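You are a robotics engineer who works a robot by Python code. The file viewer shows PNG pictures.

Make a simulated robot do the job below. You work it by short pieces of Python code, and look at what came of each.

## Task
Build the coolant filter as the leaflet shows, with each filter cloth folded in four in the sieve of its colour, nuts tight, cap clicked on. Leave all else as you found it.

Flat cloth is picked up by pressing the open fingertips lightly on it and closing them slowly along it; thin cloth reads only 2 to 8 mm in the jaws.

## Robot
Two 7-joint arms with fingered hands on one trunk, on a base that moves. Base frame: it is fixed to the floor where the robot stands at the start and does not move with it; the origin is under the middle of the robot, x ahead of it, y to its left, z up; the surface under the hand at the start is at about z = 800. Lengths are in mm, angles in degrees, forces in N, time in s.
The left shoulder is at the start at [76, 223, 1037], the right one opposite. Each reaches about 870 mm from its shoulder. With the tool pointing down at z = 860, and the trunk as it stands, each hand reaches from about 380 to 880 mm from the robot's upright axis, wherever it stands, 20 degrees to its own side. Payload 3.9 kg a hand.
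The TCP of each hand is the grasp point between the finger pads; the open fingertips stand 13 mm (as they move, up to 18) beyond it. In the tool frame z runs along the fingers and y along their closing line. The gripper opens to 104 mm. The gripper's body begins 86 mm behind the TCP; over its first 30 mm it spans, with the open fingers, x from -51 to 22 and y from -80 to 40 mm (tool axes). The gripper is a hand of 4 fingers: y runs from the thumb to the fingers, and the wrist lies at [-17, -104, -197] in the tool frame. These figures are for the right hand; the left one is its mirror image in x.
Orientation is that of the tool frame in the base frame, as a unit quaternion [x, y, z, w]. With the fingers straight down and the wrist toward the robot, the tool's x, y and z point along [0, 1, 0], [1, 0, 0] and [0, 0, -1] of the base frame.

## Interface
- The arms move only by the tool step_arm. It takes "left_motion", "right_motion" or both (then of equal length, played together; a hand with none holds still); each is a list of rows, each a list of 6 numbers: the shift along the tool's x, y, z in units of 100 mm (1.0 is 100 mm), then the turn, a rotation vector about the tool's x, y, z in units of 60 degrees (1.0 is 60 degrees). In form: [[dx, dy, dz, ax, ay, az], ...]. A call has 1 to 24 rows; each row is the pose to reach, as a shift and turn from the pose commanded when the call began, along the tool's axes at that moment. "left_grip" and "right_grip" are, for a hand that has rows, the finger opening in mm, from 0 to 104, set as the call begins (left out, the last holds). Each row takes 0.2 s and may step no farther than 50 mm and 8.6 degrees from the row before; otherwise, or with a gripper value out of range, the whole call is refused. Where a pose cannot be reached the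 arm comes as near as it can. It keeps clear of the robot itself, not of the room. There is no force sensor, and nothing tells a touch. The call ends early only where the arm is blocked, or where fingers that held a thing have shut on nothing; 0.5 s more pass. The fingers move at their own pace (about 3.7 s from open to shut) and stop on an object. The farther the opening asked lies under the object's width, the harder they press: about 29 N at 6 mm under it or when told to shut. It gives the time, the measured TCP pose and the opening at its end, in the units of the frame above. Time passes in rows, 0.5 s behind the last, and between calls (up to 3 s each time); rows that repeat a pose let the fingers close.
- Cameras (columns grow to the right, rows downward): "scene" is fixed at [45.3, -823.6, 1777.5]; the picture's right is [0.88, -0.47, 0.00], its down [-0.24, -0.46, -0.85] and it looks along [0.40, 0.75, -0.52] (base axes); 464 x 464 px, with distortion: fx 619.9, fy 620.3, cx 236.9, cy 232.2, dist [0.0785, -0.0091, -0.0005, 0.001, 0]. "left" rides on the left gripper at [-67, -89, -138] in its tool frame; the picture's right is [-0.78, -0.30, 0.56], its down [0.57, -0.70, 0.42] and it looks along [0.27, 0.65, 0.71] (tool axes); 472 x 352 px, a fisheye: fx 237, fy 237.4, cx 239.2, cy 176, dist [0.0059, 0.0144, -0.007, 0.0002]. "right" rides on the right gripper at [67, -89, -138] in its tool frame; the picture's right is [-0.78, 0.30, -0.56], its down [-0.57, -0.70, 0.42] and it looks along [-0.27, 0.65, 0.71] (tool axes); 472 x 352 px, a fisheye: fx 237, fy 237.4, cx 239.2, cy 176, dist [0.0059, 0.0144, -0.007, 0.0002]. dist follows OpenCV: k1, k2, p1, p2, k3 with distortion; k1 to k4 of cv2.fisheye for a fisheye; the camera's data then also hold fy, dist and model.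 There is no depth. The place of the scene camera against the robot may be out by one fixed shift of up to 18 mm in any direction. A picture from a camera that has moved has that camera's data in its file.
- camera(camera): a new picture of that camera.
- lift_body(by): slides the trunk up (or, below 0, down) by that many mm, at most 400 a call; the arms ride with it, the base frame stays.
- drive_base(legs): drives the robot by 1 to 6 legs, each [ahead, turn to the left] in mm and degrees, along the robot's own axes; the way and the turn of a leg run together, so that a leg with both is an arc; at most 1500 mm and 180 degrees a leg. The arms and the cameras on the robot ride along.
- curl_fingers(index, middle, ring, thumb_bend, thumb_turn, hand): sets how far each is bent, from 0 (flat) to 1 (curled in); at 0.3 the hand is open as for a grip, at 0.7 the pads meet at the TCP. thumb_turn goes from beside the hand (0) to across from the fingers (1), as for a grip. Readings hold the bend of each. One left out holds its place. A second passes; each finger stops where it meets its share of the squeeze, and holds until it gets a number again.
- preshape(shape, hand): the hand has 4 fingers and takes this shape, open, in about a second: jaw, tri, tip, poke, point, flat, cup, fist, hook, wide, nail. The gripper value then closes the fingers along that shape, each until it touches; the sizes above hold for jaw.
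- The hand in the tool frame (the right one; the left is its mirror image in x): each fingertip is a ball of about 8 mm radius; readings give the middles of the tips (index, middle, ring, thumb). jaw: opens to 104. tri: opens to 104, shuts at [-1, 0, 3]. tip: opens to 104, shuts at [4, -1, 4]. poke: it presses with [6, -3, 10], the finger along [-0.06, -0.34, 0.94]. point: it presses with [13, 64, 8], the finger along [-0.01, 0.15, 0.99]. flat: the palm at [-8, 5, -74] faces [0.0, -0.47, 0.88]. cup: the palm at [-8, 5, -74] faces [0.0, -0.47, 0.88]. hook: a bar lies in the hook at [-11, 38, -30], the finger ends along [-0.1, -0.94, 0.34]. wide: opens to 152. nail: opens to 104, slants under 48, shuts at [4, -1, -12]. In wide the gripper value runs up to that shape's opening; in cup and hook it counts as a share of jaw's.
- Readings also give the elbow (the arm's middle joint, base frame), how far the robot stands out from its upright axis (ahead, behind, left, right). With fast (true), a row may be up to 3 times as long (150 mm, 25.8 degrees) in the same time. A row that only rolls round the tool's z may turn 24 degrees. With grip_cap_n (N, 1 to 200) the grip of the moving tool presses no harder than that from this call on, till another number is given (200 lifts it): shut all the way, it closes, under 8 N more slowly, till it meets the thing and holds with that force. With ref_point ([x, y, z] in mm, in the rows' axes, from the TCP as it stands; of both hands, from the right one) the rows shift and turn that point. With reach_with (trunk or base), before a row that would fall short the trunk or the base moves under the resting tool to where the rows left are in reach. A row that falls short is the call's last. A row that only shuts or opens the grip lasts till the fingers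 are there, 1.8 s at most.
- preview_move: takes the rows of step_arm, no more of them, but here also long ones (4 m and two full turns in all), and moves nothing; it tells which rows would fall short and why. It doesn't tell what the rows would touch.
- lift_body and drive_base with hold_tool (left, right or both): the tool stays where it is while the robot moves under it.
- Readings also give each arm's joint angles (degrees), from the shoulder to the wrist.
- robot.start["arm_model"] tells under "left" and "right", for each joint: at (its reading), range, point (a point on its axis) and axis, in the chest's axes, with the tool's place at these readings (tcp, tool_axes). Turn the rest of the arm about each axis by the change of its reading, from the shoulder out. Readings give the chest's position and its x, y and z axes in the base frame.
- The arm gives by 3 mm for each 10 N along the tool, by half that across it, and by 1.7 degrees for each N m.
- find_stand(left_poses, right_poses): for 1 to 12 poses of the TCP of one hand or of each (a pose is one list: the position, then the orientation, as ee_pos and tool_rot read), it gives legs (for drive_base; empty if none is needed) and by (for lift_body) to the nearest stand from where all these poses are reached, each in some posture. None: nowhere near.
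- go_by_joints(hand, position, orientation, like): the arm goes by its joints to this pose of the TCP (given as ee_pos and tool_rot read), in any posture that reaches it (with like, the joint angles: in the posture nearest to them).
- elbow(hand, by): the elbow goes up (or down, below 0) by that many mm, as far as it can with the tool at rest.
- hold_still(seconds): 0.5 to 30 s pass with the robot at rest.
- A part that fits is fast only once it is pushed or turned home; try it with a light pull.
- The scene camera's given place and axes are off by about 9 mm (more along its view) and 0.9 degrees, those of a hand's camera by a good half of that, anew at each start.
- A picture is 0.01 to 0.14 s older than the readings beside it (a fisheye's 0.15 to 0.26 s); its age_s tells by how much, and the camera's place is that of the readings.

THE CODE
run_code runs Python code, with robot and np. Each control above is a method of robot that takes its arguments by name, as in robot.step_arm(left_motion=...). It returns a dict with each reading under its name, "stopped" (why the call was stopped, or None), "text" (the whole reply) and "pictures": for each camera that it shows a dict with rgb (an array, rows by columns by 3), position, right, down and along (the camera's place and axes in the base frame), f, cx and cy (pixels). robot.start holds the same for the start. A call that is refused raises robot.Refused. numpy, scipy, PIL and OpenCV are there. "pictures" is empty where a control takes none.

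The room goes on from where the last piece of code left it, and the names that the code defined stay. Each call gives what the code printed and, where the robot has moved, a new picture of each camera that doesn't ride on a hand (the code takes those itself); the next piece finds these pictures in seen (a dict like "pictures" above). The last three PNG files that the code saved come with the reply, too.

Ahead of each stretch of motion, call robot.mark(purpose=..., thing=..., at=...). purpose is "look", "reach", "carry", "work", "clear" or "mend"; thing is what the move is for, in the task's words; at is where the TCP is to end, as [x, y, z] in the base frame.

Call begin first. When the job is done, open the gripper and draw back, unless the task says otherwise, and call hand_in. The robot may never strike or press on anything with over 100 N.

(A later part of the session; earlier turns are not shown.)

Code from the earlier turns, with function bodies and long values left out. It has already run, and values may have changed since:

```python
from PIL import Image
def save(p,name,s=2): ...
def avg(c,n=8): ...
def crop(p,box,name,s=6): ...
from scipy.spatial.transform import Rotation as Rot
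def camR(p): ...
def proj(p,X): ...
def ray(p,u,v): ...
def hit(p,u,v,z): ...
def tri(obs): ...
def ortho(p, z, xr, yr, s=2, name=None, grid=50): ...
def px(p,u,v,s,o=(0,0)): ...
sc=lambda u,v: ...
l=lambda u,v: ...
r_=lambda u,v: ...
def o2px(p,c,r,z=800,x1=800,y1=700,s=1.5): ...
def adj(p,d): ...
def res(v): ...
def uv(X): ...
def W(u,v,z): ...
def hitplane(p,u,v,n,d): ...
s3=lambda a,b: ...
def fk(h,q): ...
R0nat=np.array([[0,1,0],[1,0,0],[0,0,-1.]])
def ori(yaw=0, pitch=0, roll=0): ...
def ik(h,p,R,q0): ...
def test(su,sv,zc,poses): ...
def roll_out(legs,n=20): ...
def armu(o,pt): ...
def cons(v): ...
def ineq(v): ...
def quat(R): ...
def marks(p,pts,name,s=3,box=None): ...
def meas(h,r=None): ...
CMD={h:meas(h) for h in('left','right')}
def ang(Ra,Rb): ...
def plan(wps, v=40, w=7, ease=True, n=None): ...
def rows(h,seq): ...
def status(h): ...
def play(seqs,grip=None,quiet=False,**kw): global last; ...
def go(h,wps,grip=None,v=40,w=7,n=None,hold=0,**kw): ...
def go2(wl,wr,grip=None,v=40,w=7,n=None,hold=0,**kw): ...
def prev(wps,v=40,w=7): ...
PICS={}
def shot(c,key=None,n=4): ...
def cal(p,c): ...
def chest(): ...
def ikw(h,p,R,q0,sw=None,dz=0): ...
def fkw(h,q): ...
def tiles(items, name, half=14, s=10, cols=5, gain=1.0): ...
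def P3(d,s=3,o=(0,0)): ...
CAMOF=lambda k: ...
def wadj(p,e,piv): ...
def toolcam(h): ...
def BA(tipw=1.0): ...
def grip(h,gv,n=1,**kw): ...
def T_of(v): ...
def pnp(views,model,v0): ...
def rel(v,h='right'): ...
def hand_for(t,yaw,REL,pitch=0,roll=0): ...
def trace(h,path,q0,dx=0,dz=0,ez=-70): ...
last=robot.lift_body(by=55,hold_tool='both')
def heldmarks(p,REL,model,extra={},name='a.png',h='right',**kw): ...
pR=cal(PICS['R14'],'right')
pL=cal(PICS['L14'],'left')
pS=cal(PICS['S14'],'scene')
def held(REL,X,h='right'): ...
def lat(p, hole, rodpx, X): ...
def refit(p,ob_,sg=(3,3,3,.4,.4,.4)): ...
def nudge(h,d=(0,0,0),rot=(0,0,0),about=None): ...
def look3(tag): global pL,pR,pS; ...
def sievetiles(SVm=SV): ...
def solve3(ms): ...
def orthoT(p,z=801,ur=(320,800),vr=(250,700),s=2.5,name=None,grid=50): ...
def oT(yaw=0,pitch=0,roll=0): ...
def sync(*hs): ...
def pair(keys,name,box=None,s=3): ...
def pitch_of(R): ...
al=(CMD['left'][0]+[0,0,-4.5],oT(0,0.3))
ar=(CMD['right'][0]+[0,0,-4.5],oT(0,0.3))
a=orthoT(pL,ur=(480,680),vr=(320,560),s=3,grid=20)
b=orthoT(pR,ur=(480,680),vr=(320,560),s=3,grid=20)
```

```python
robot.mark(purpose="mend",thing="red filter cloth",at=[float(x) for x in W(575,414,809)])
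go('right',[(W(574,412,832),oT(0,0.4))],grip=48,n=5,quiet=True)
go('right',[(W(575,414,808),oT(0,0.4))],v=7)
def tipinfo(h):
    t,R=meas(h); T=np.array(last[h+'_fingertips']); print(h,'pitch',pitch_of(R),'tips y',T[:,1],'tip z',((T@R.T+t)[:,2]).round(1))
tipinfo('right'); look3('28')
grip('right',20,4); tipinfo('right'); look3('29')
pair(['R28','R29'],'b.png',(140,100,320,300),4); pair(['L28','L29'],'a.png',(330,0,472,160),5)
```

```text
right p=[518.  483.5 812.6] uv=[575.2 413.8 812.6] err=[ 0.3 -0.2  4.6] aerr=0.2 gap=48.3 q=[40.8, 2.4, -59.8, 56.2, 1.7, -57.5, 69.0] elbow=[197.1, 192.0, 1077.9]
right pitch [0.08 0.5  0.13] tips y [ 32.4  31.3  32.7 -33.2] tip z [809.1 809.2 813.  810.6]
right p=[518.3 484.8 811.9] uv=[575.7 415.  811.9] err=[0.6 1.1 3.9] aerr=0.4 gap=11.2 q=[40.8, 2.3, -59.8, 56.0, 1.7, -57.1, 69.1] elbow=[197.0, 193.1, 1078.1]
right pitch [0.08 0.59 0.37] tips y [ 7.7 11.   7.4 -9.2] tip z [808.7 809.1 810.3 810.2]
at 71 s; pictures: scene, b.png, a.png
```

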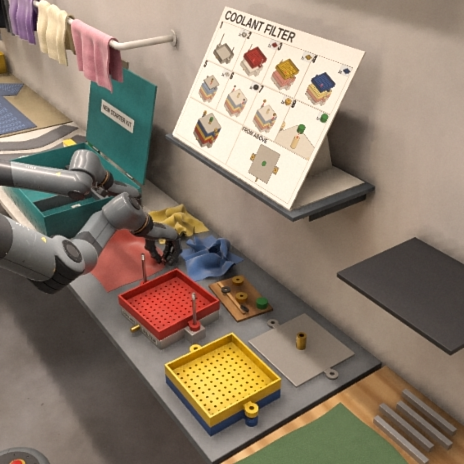

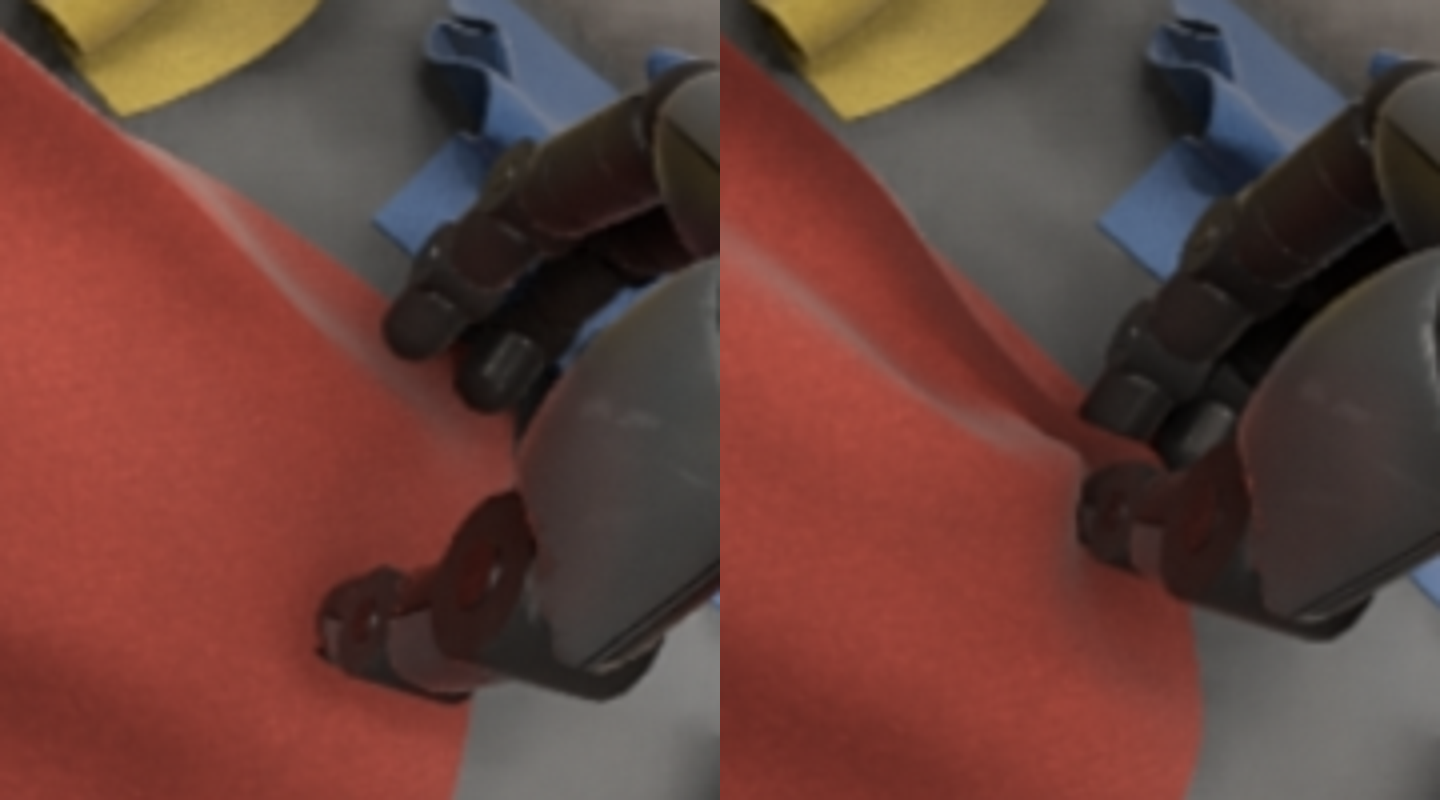

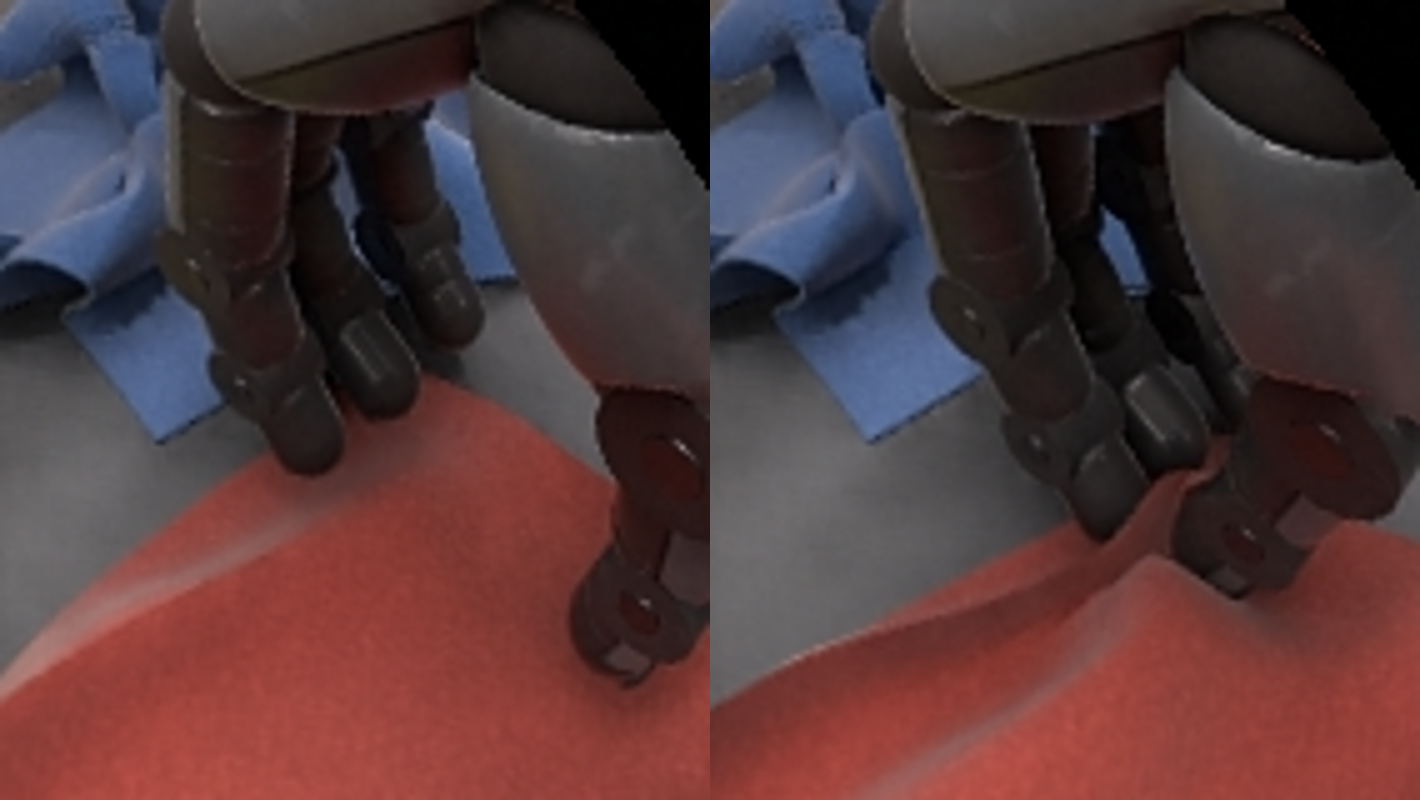

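```python
robot.mark(purpose="work",thing="red filter cloth",at=[float(x) for x in W(420,410,818)])
grip('right',0,3); tipinfo('right')
wl=[(W(566,593,848),oT(0,0.3)),(W(540,594,868),oT(0,0)),(W(485,595,872),oT(0,0))]
wr=[(W(570,411,842),oT(0,0.3)),(W(540,407,866),oT(0,0)),(W(485,405,870),oT(0,0))]
go2(wl,wr,v=14)
look3('30'); save(pL,'a.png',3); save(pR,'b.png',3); crop(pS,(40,190,220,330),'c.png',7)
```

```text
right p=[517.8 485.2 811.7] uv=[575.3 415.5 811.7] err=[0.1 1.5 3.7] aerr=0.5 gap=4.1 q=[40.8, 2.3, -59.8, 56.1, 1.7, -57.1, 69.1] elbow=[197.0, 193.1, 1078.1]
right pitch [0.24 0.59 0.37] tips y [ 6.6  7.   3.3 -6.1] tip z [809.2 810.  811.6 811.2]
left p=[405.3 650.8 871.4] uv=[484.7 594.  871.4] err=[-0.2 -1.  -0.6] aerr=0.3 gap=2.4 q=[6.3, 51.5, -36.9, 112.6, 14.6, -58.5, 53.8] elbow=[-16.9, 796.0, 1101.0]
right p=[429.3 463.6 868.8] uv=[484.7 405.3 868.8] err=[-0.3  0.3 -1.2] aerr=0.1 gap=0.0 q=[30.5, 13.5, -62.1, 90.0, -1.8, -76.6, 70.5] elbow=[168.9, 124.1, 1051.0]
at 76 s; pictures: scene, a.png, b.png, c.png
```

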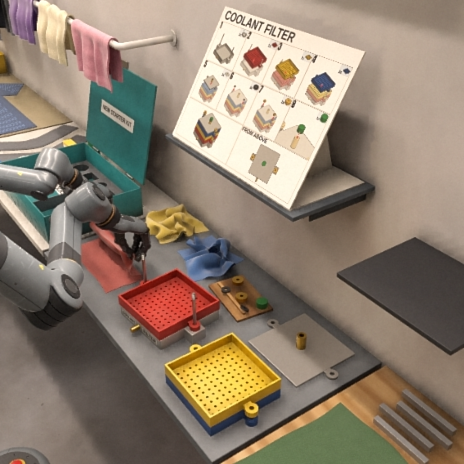

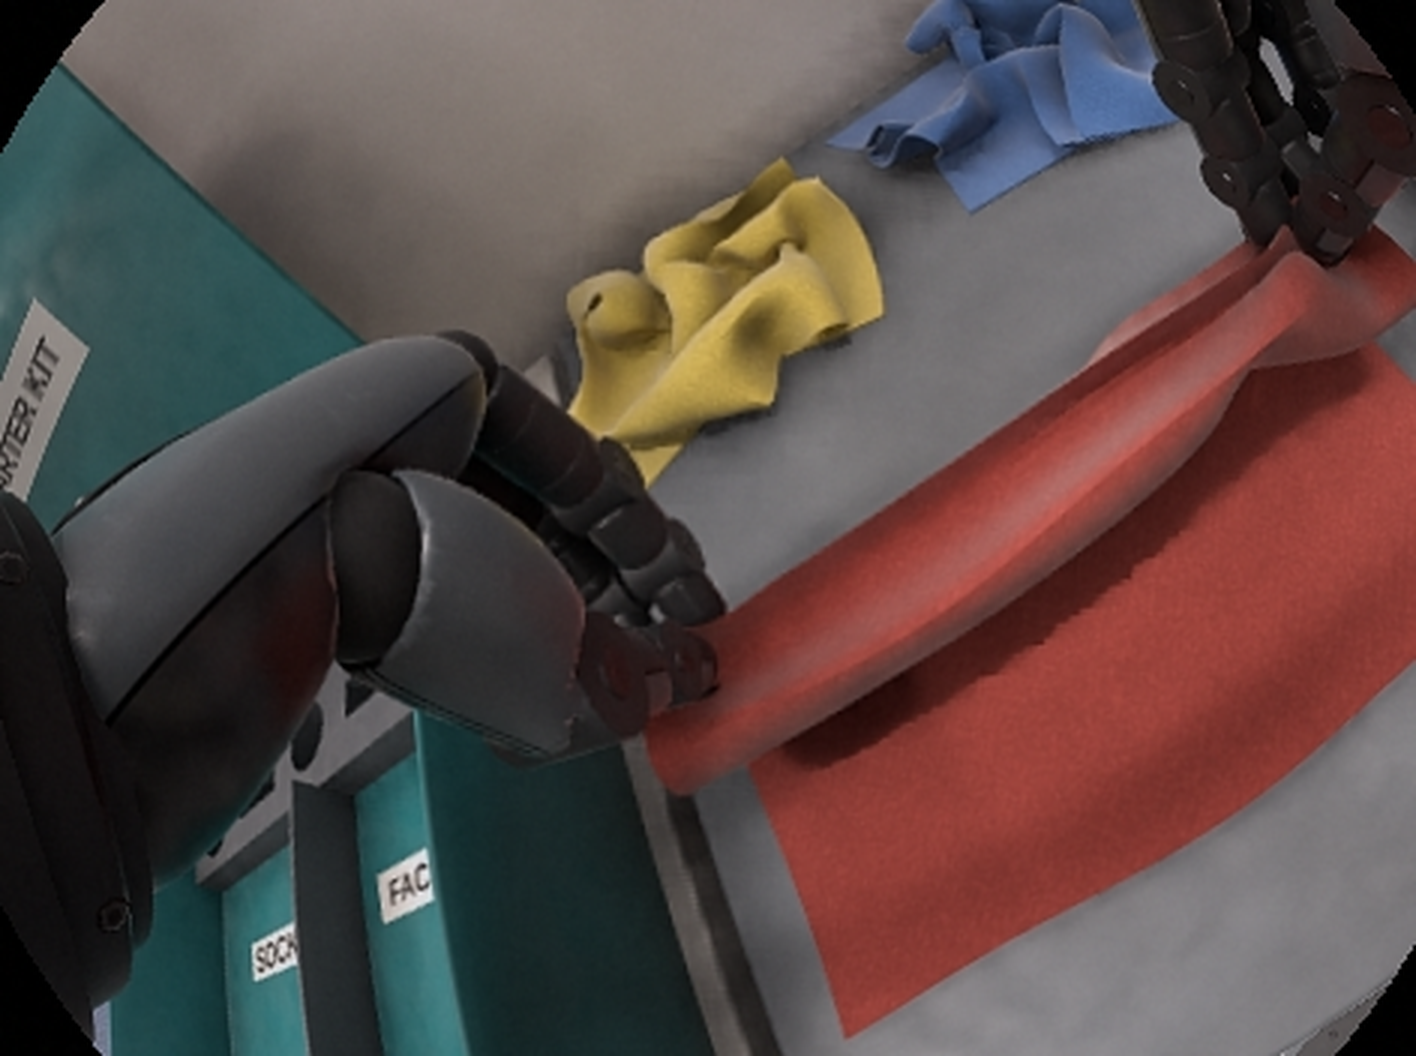

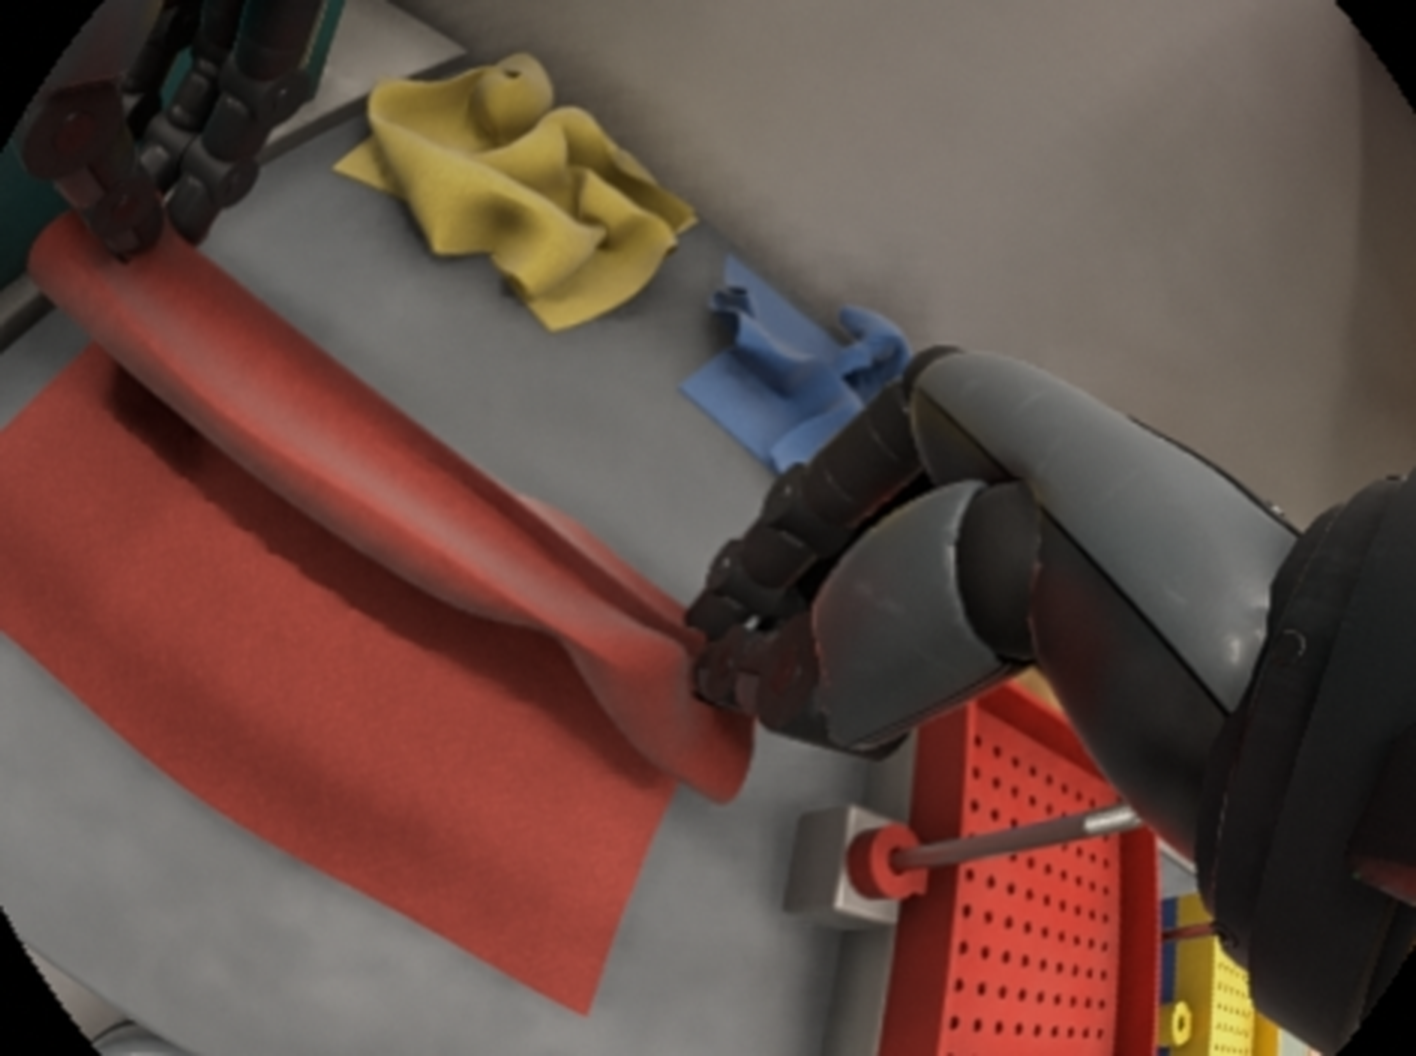

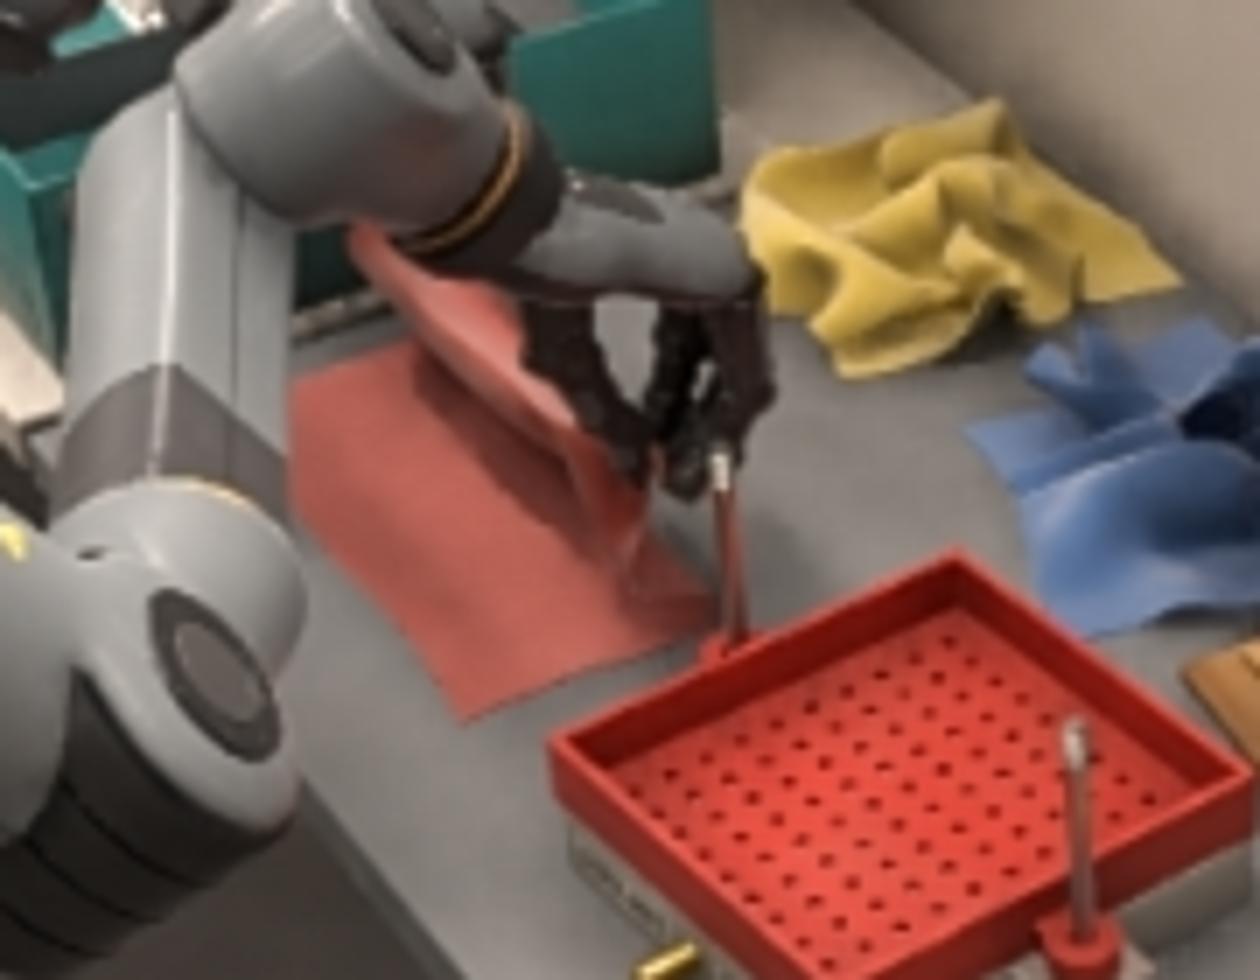

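```python
print('NL',uv(hit(*px(pL,846,1038,3),801.5)),'Ledge',uv(hit(*px(pL,750,768,3),801.5)),'NR',uv(hit(*px(pR,588,1016,3),801.5)),'Redge',uv(hit(*px(pR,676,785,3),801.5)))
print('scene NR',uv(hit(*px(pS,464,722,7,(40,190)),801.5)),'fold',uv(hit(*px(pS,715,615,7,(40,190)),805)))
wl=[(W(450,597,866),oT(0,15)),(W(420,599,845),oT(0,28))]
wr=[(W(450,405,864),oT(0,15)),(W(420,405,843),oT(0,28))]
prev({'left':wl,'right':wr},v=14,w=5)
```

```text
NL [387.9 622.7 801.5] Ledge [480.4 620.9 801.5] NR [390.4 376.  801.5] Redge [472.1 375.5 801.5]
scene NR [391.2 375.1 801.5] fold [493.1 376.8 805. ]
7 rows; every row is in reach
left fingertips at the last pose, as now bent (base frame): [[351.0, 641.0, 846.0], [347.0, 660.0, 845.0], [341.0, 678.0, 845.0], [338.0, 647.0, 842.0]]
right fingertips at the last pose, as now bent (base frame): [[371.0, 462.0, 841.0], [373.0, 444.0, 841.0], [369.0, 426.0, 842.0], [360.0, 454.0, 837.0]]
at 76 s; pictures: scene
```

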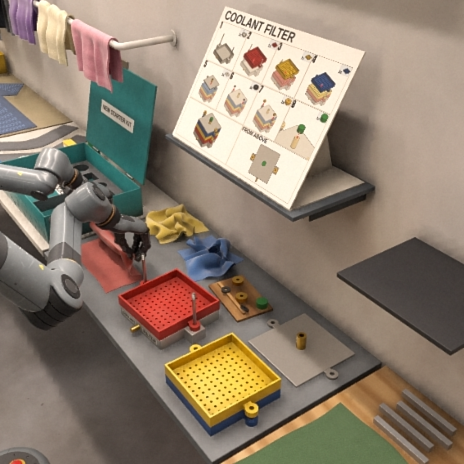

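```python
wl=[(W(462,596,863),oT(0,18)),(W(434,597,836),oT(0,32))]
wr=[(W(466,405,861),oT(0,18)),(W(440,405,835),oT(0,32))]
go2(wl,wr,v=12,w=5)
look3('31'); save(pL,'a.png',3); save(pR,'b.png',3); crop(pS,(40,190,220,330),'c.png',7)
```

```text
left p=[354.9 646.4 835.6] uv=[434.2 596.1 835.6] err=[ 0.3 -0.9 -0.4] aerr=0.5 gap=1.4 q=[-26.6, 19.9, -15.5, 100.5, -67.3, -11.6, 84.5] elbow=[-169.1, 649.9, 1034.9]
right p=[383.3 458.4 833.8] uv=[438.4 406.  833.8] err=[-1.7  0.8 -1.2] aerr=0.4 gap=0.0 q=[21.0, 18.0, -78.8, 83.9, -48.9, -69.5, 103.6] elbow=[120.9, 91.1, 1028.9]
at 78 s; pictures: scene, a.png, b.png, c.png
```

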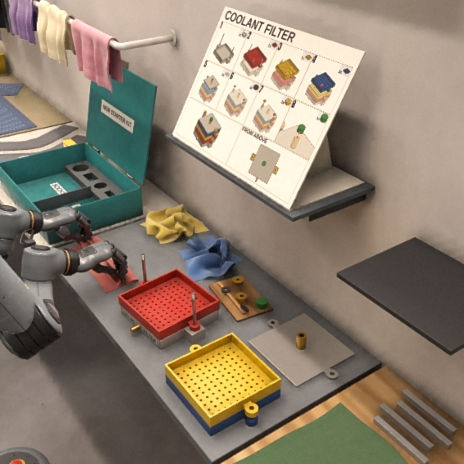

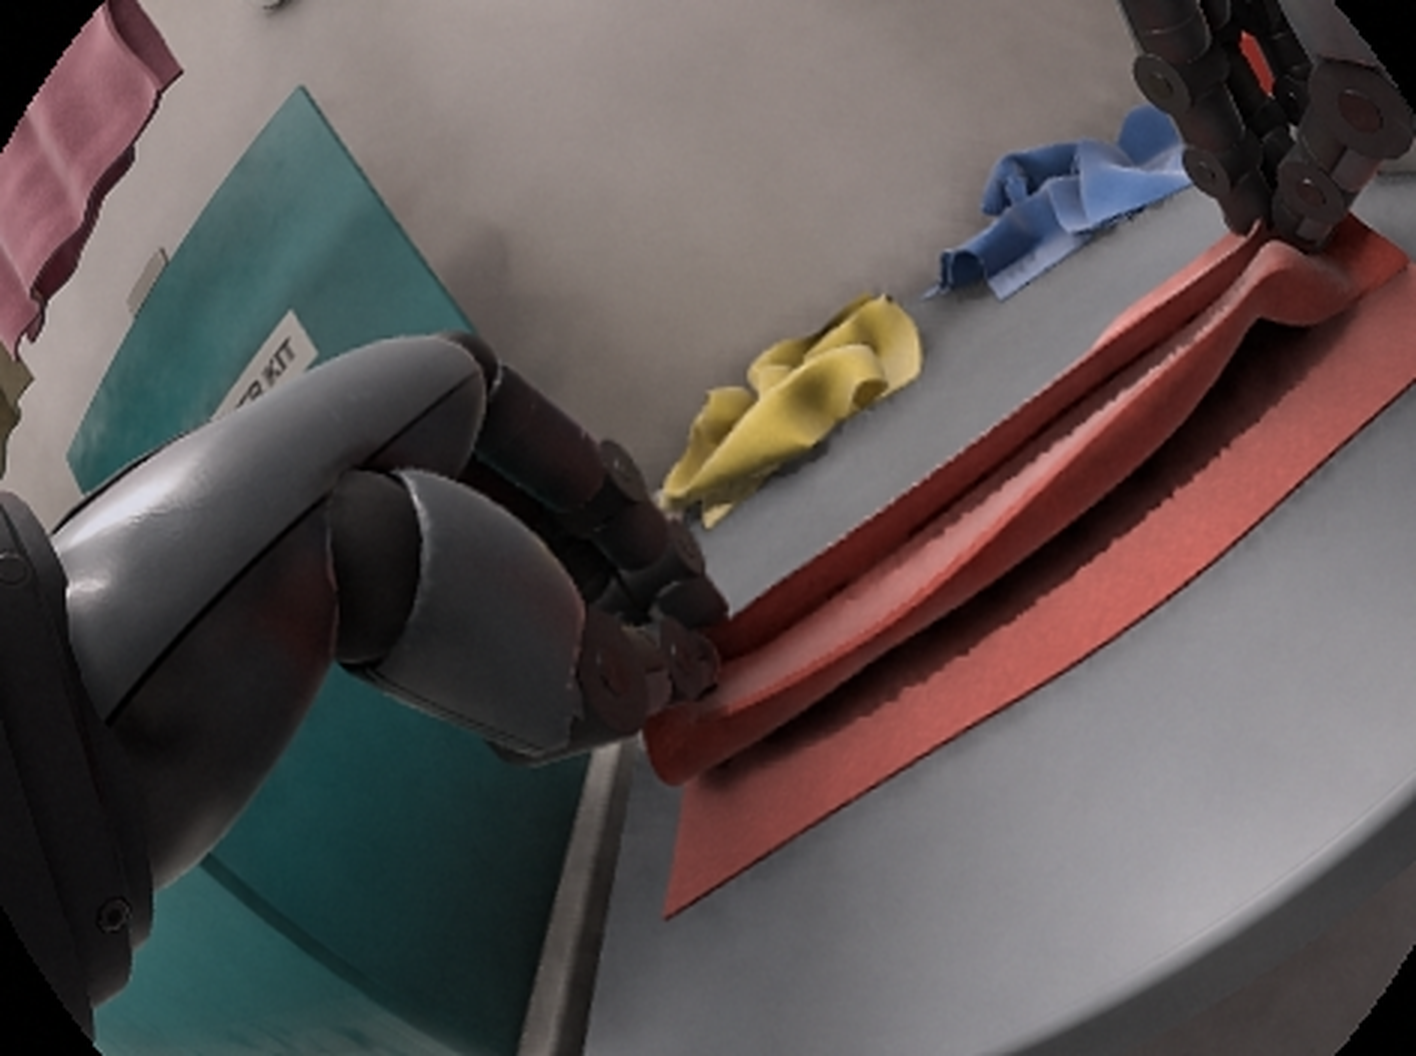

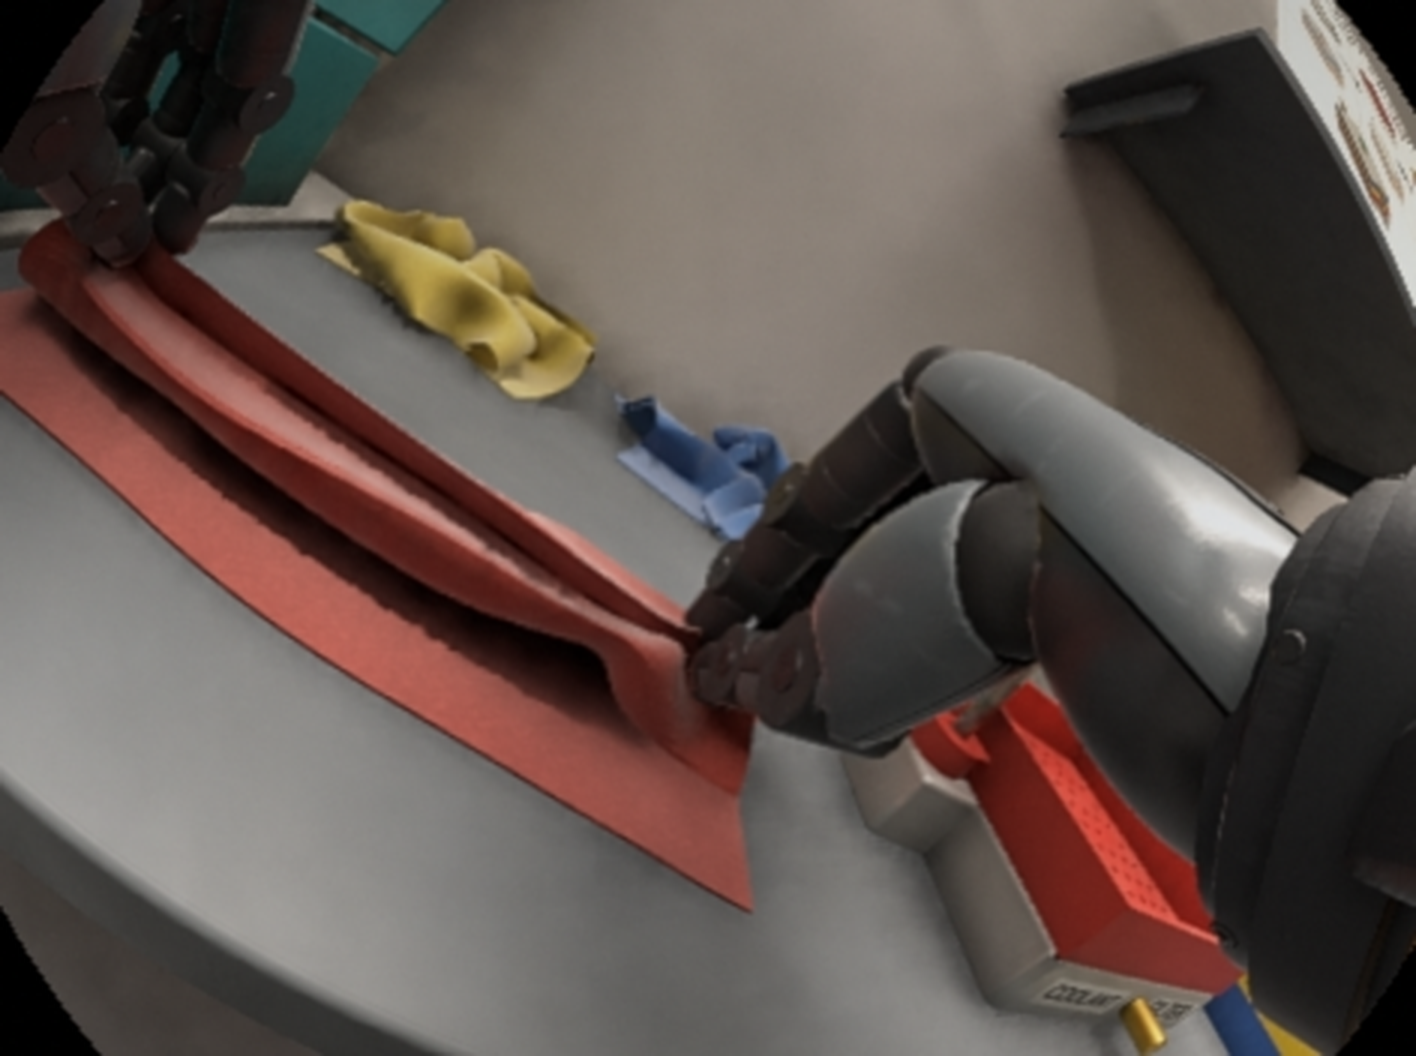

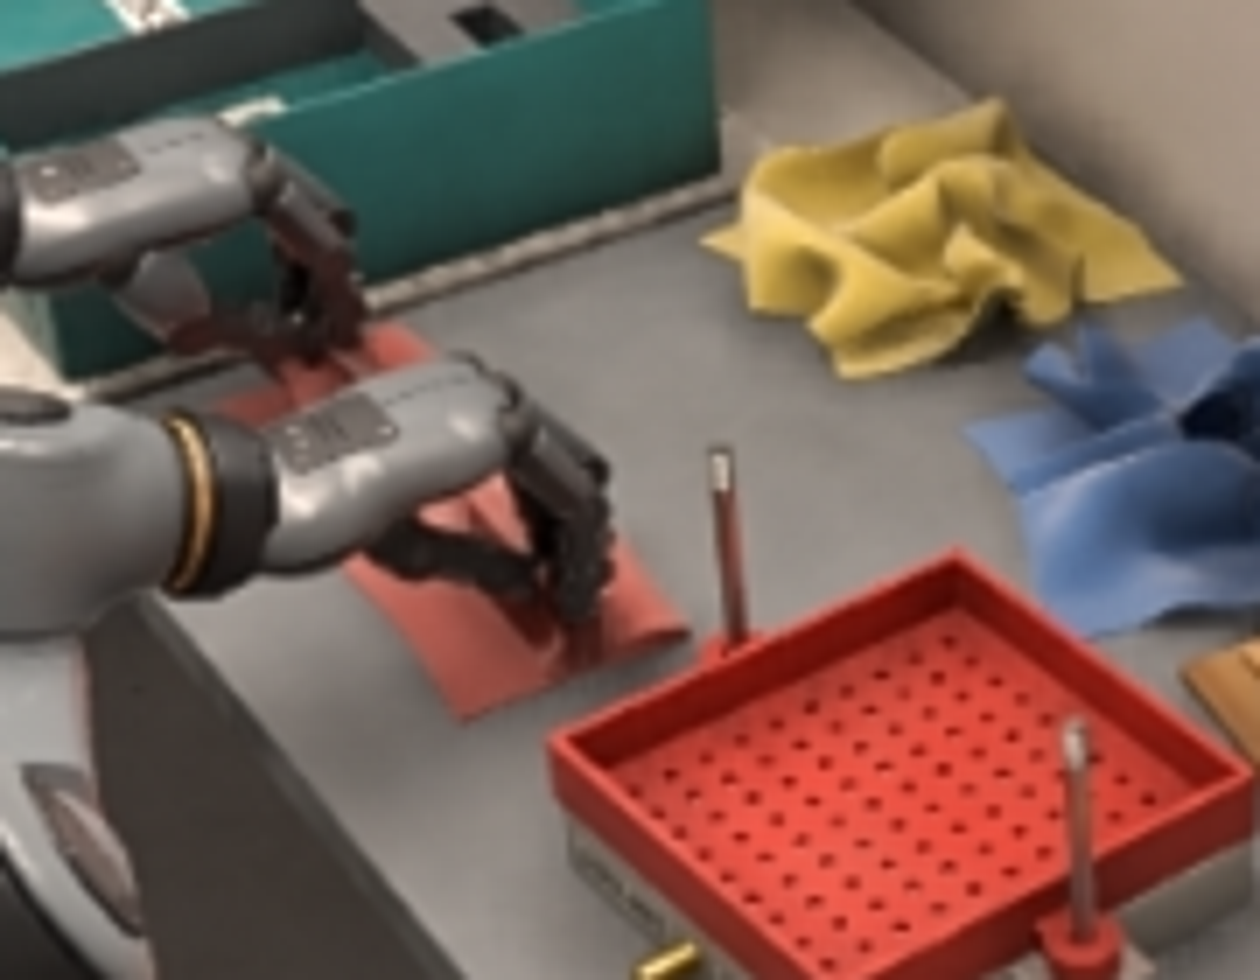

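```python
robot.mark(purpose="work",thing="red filter cloth",at=[float(x) for x in W(530,405,815)])
wl=[(W(470,597,900),oT(0,18)),(W(530,597,975),oT(0,6)),(W(575,597,1020),oT(0,4))]
wr=[(W(472,405,897),oT(0,18)),(W(530,405,970),oT(0,6)),(W(575,405,1012),oT(0,4))]
prev({'left':wl,'right':wr},v=25,w=5)
go2(wl,wr,v=25,w=5)
look3('32'); save(pL,'a.png',3); save(pR,'b.png',3); crop(pS,(40,140,220,330),'c.png',6)
```

```text
11 rows; every row is in reach
left fingertips at the last pose, as now bent (base frame): [[506.0, 659.0, 1016.0], [501.0, 678.0, 1016.0], [496.0, 696.0, 1018.0], [493.0, 666.0, 1017.0]]
right fingertips at the last pose, as now bent (base frame): [[525.0, 482.0, 1006.0], [527.0, 464.0, 1006.0], [523.0, 445.0, 1010.0], [514.0, 473.0, 1008.0]]
left p=[ 494.9  663.2 1018.6] uv=[ 575.2  594.9 1018.6] err=[ 0.4 -2.  -1.4] aerr=0.3 gap=1.4 q=[25.1, 54.9, -31.5, 111.9, 31.1, -69.1, 48.4] elbow=[62.2, 806.9, 1145.1]
right p=[ 518.2  476.3 1010.7] uv=[ 574.5  406.6 1010.7] err=[-0.7  1.5 -1.3] aerr=0.2 gap=0.0 q=[47.7, 12.9, -52.6, 88.2, 10.0, -83.8, 63.1] elbow=[238.0, 151.1, 1111.8]
at 81 s; pictures: scene, a.png, b.png, c.png
```

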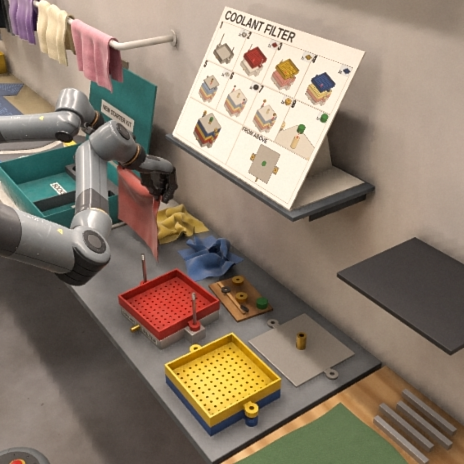

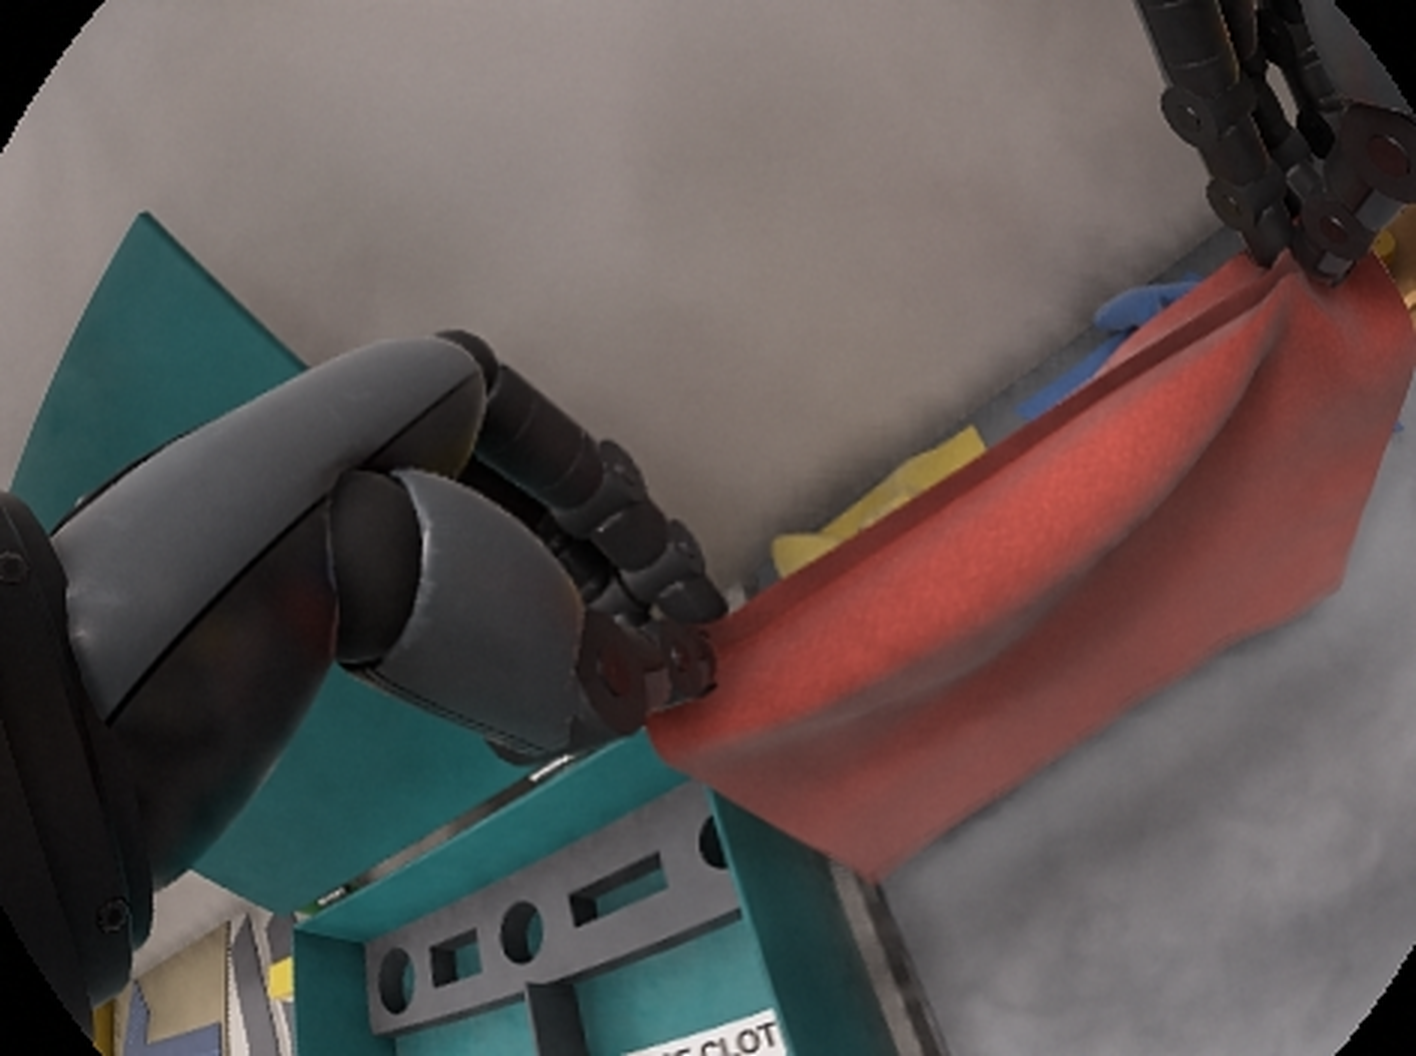

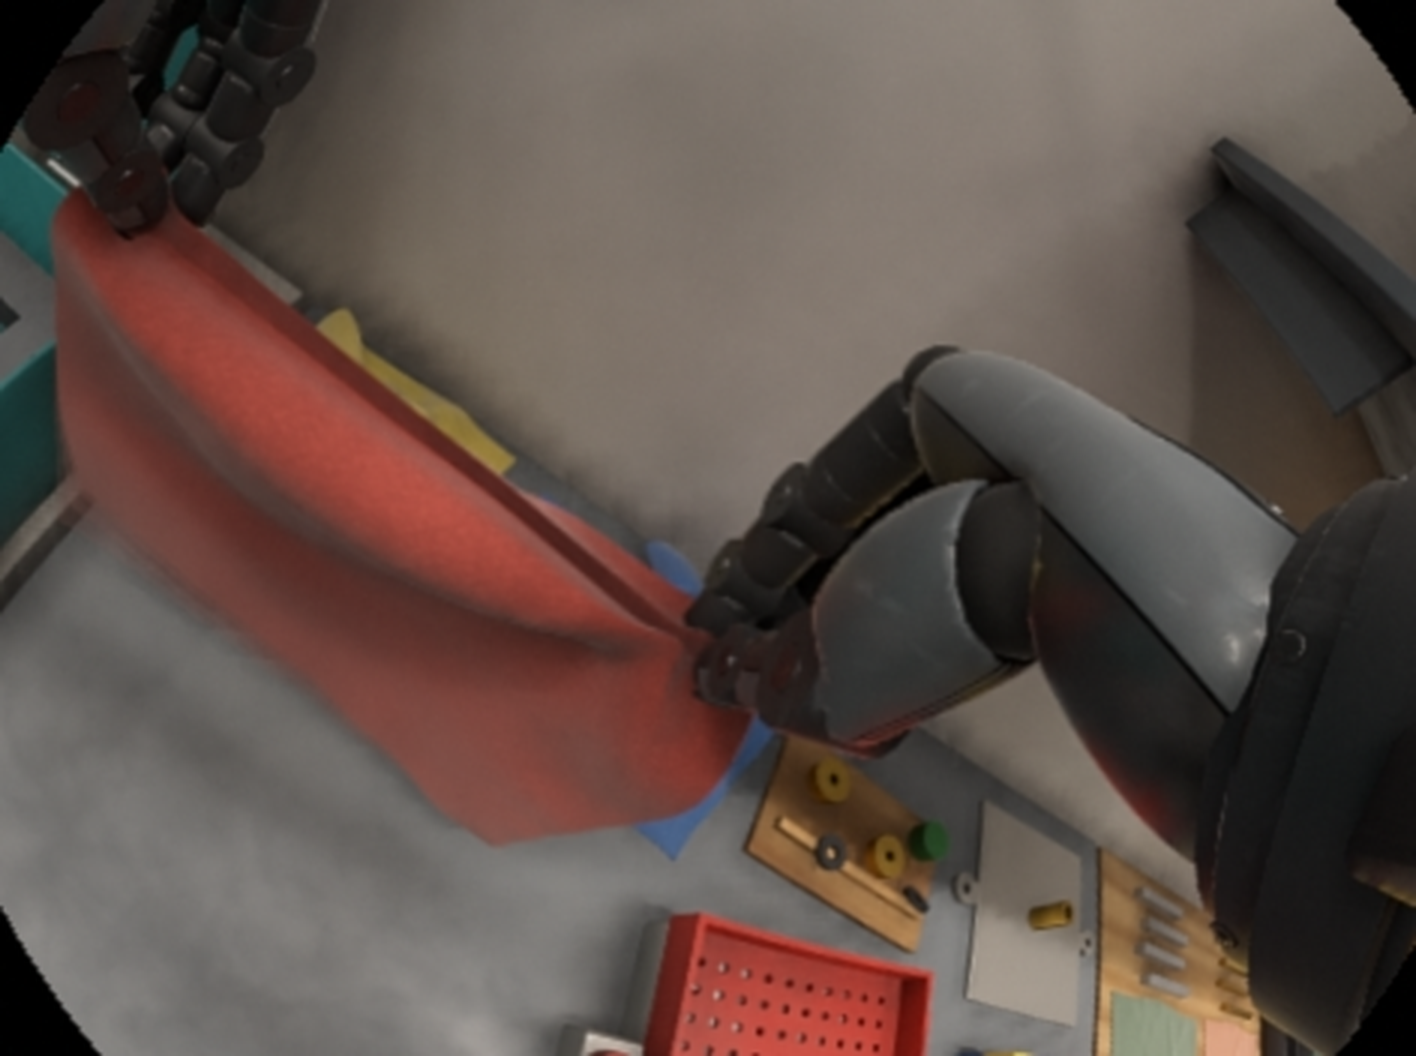

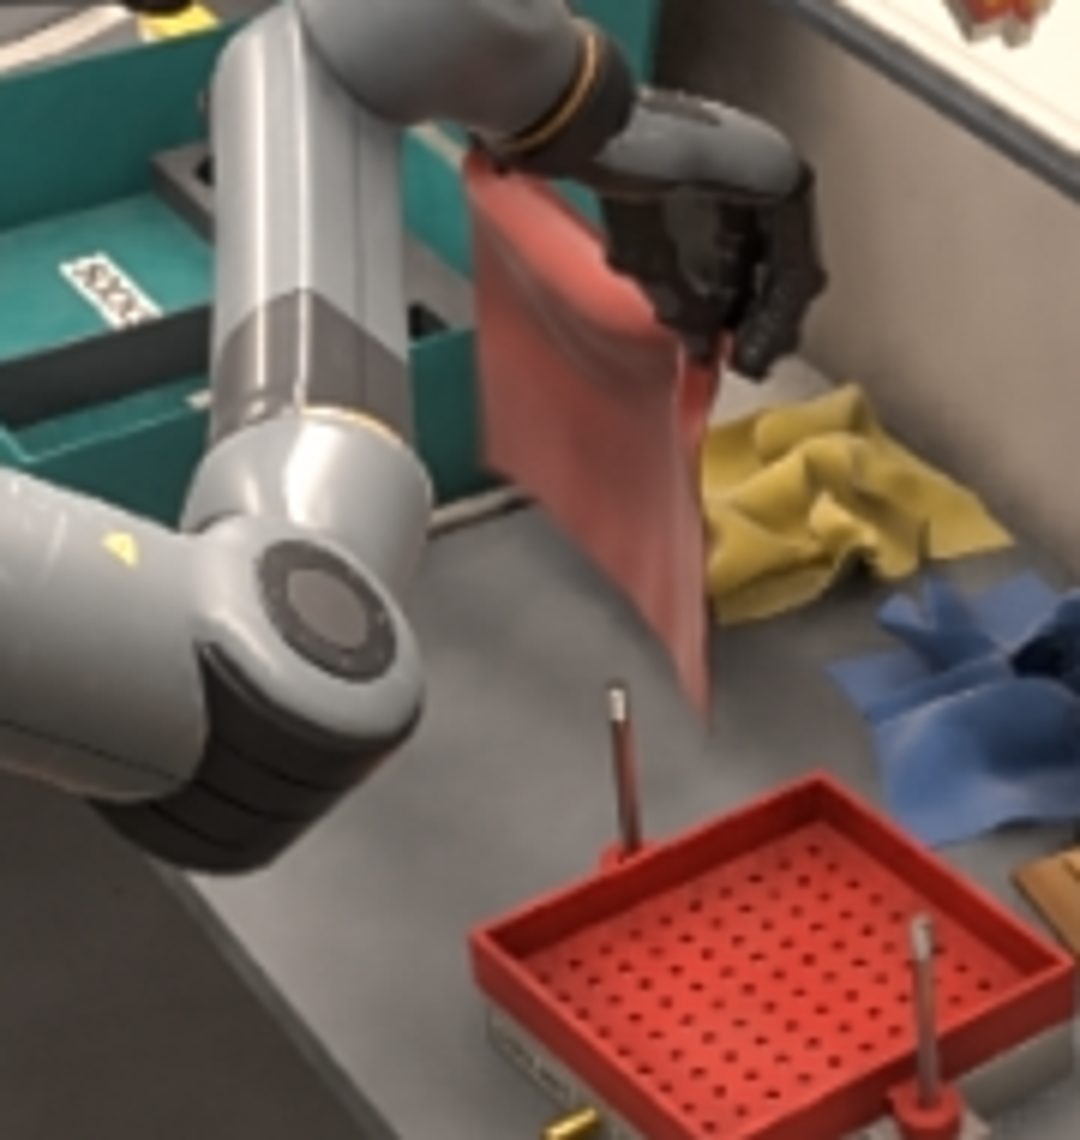

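```python
def T3(*o):
    X,rs=tri(list(o)); return uv(X),rs
print('right',T3(px(pL,1338,590,3),px(pR,497,845,3),px(pS,708,730,6,(40,140))),T3(px(pL,1338,590,3),px(pR,497,845,3)))
print('left',T3(px(pL,877,882,3),px(pR,92,503,3),px(pS,484,465,6,(40,140))),T3(px(pL,877,882,3),px(pR,92,503,3)))
```

```text
right (array([549.4, 392.4, 824.9]), array([1.6, 1.5, 0.5])) (array([545.3, 397.9, 840.9]), array([0.8, 0.8]))
left (array([557.7, 630.2, 842.9]), array([9.3, 8.1, 1.3])) (array([550.5, 620.2, 867.2]), array([8.5, 8.5]))
at 81 s; pictures: none, as the robot has not moved
```

```python
wl=[(W(566,591,992),oT(0,3)),(W(520,591,955),oT(0,2)),(W(438,591,880),oT(0,0))]
wr=[(W(566,399,989),oT(0,3)),(W(520,399,952),oT(0,2)),(W(438,399,877),oT(0,0))]
go2(wl,wr,v=16,w=5)
look3('33'); save(pL,'a.png',3); save(pR,'b.png',3); crop(pS,(40,190,220,330),'c.png',7)
```

```text
left p=[359.3 640.4 879.9] uv=[437.8 589.6 879.9] err=[-0.1 -1.5 -0.1] aerr=0.5 gap=1.4 q=[-0.4, 56.6, -36.9, 121.7, 11.3, -59.0, 58.6] elbow=[-50.0, 810.0, 1115.9]
right p=[383.  452.3 876.4] uv=[437.4 400.  876.4] err=[-0.8  0.9 -0.6] aerr=0.4 gap=0.0 q=[26.8, 17.6, -65.4, 100.3, -4.0, -81.6, 73.5] elbow=[153.9, 100.3, 1043.1]
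at 85 s; pictures: scene, a.png, b.png, c.png
```

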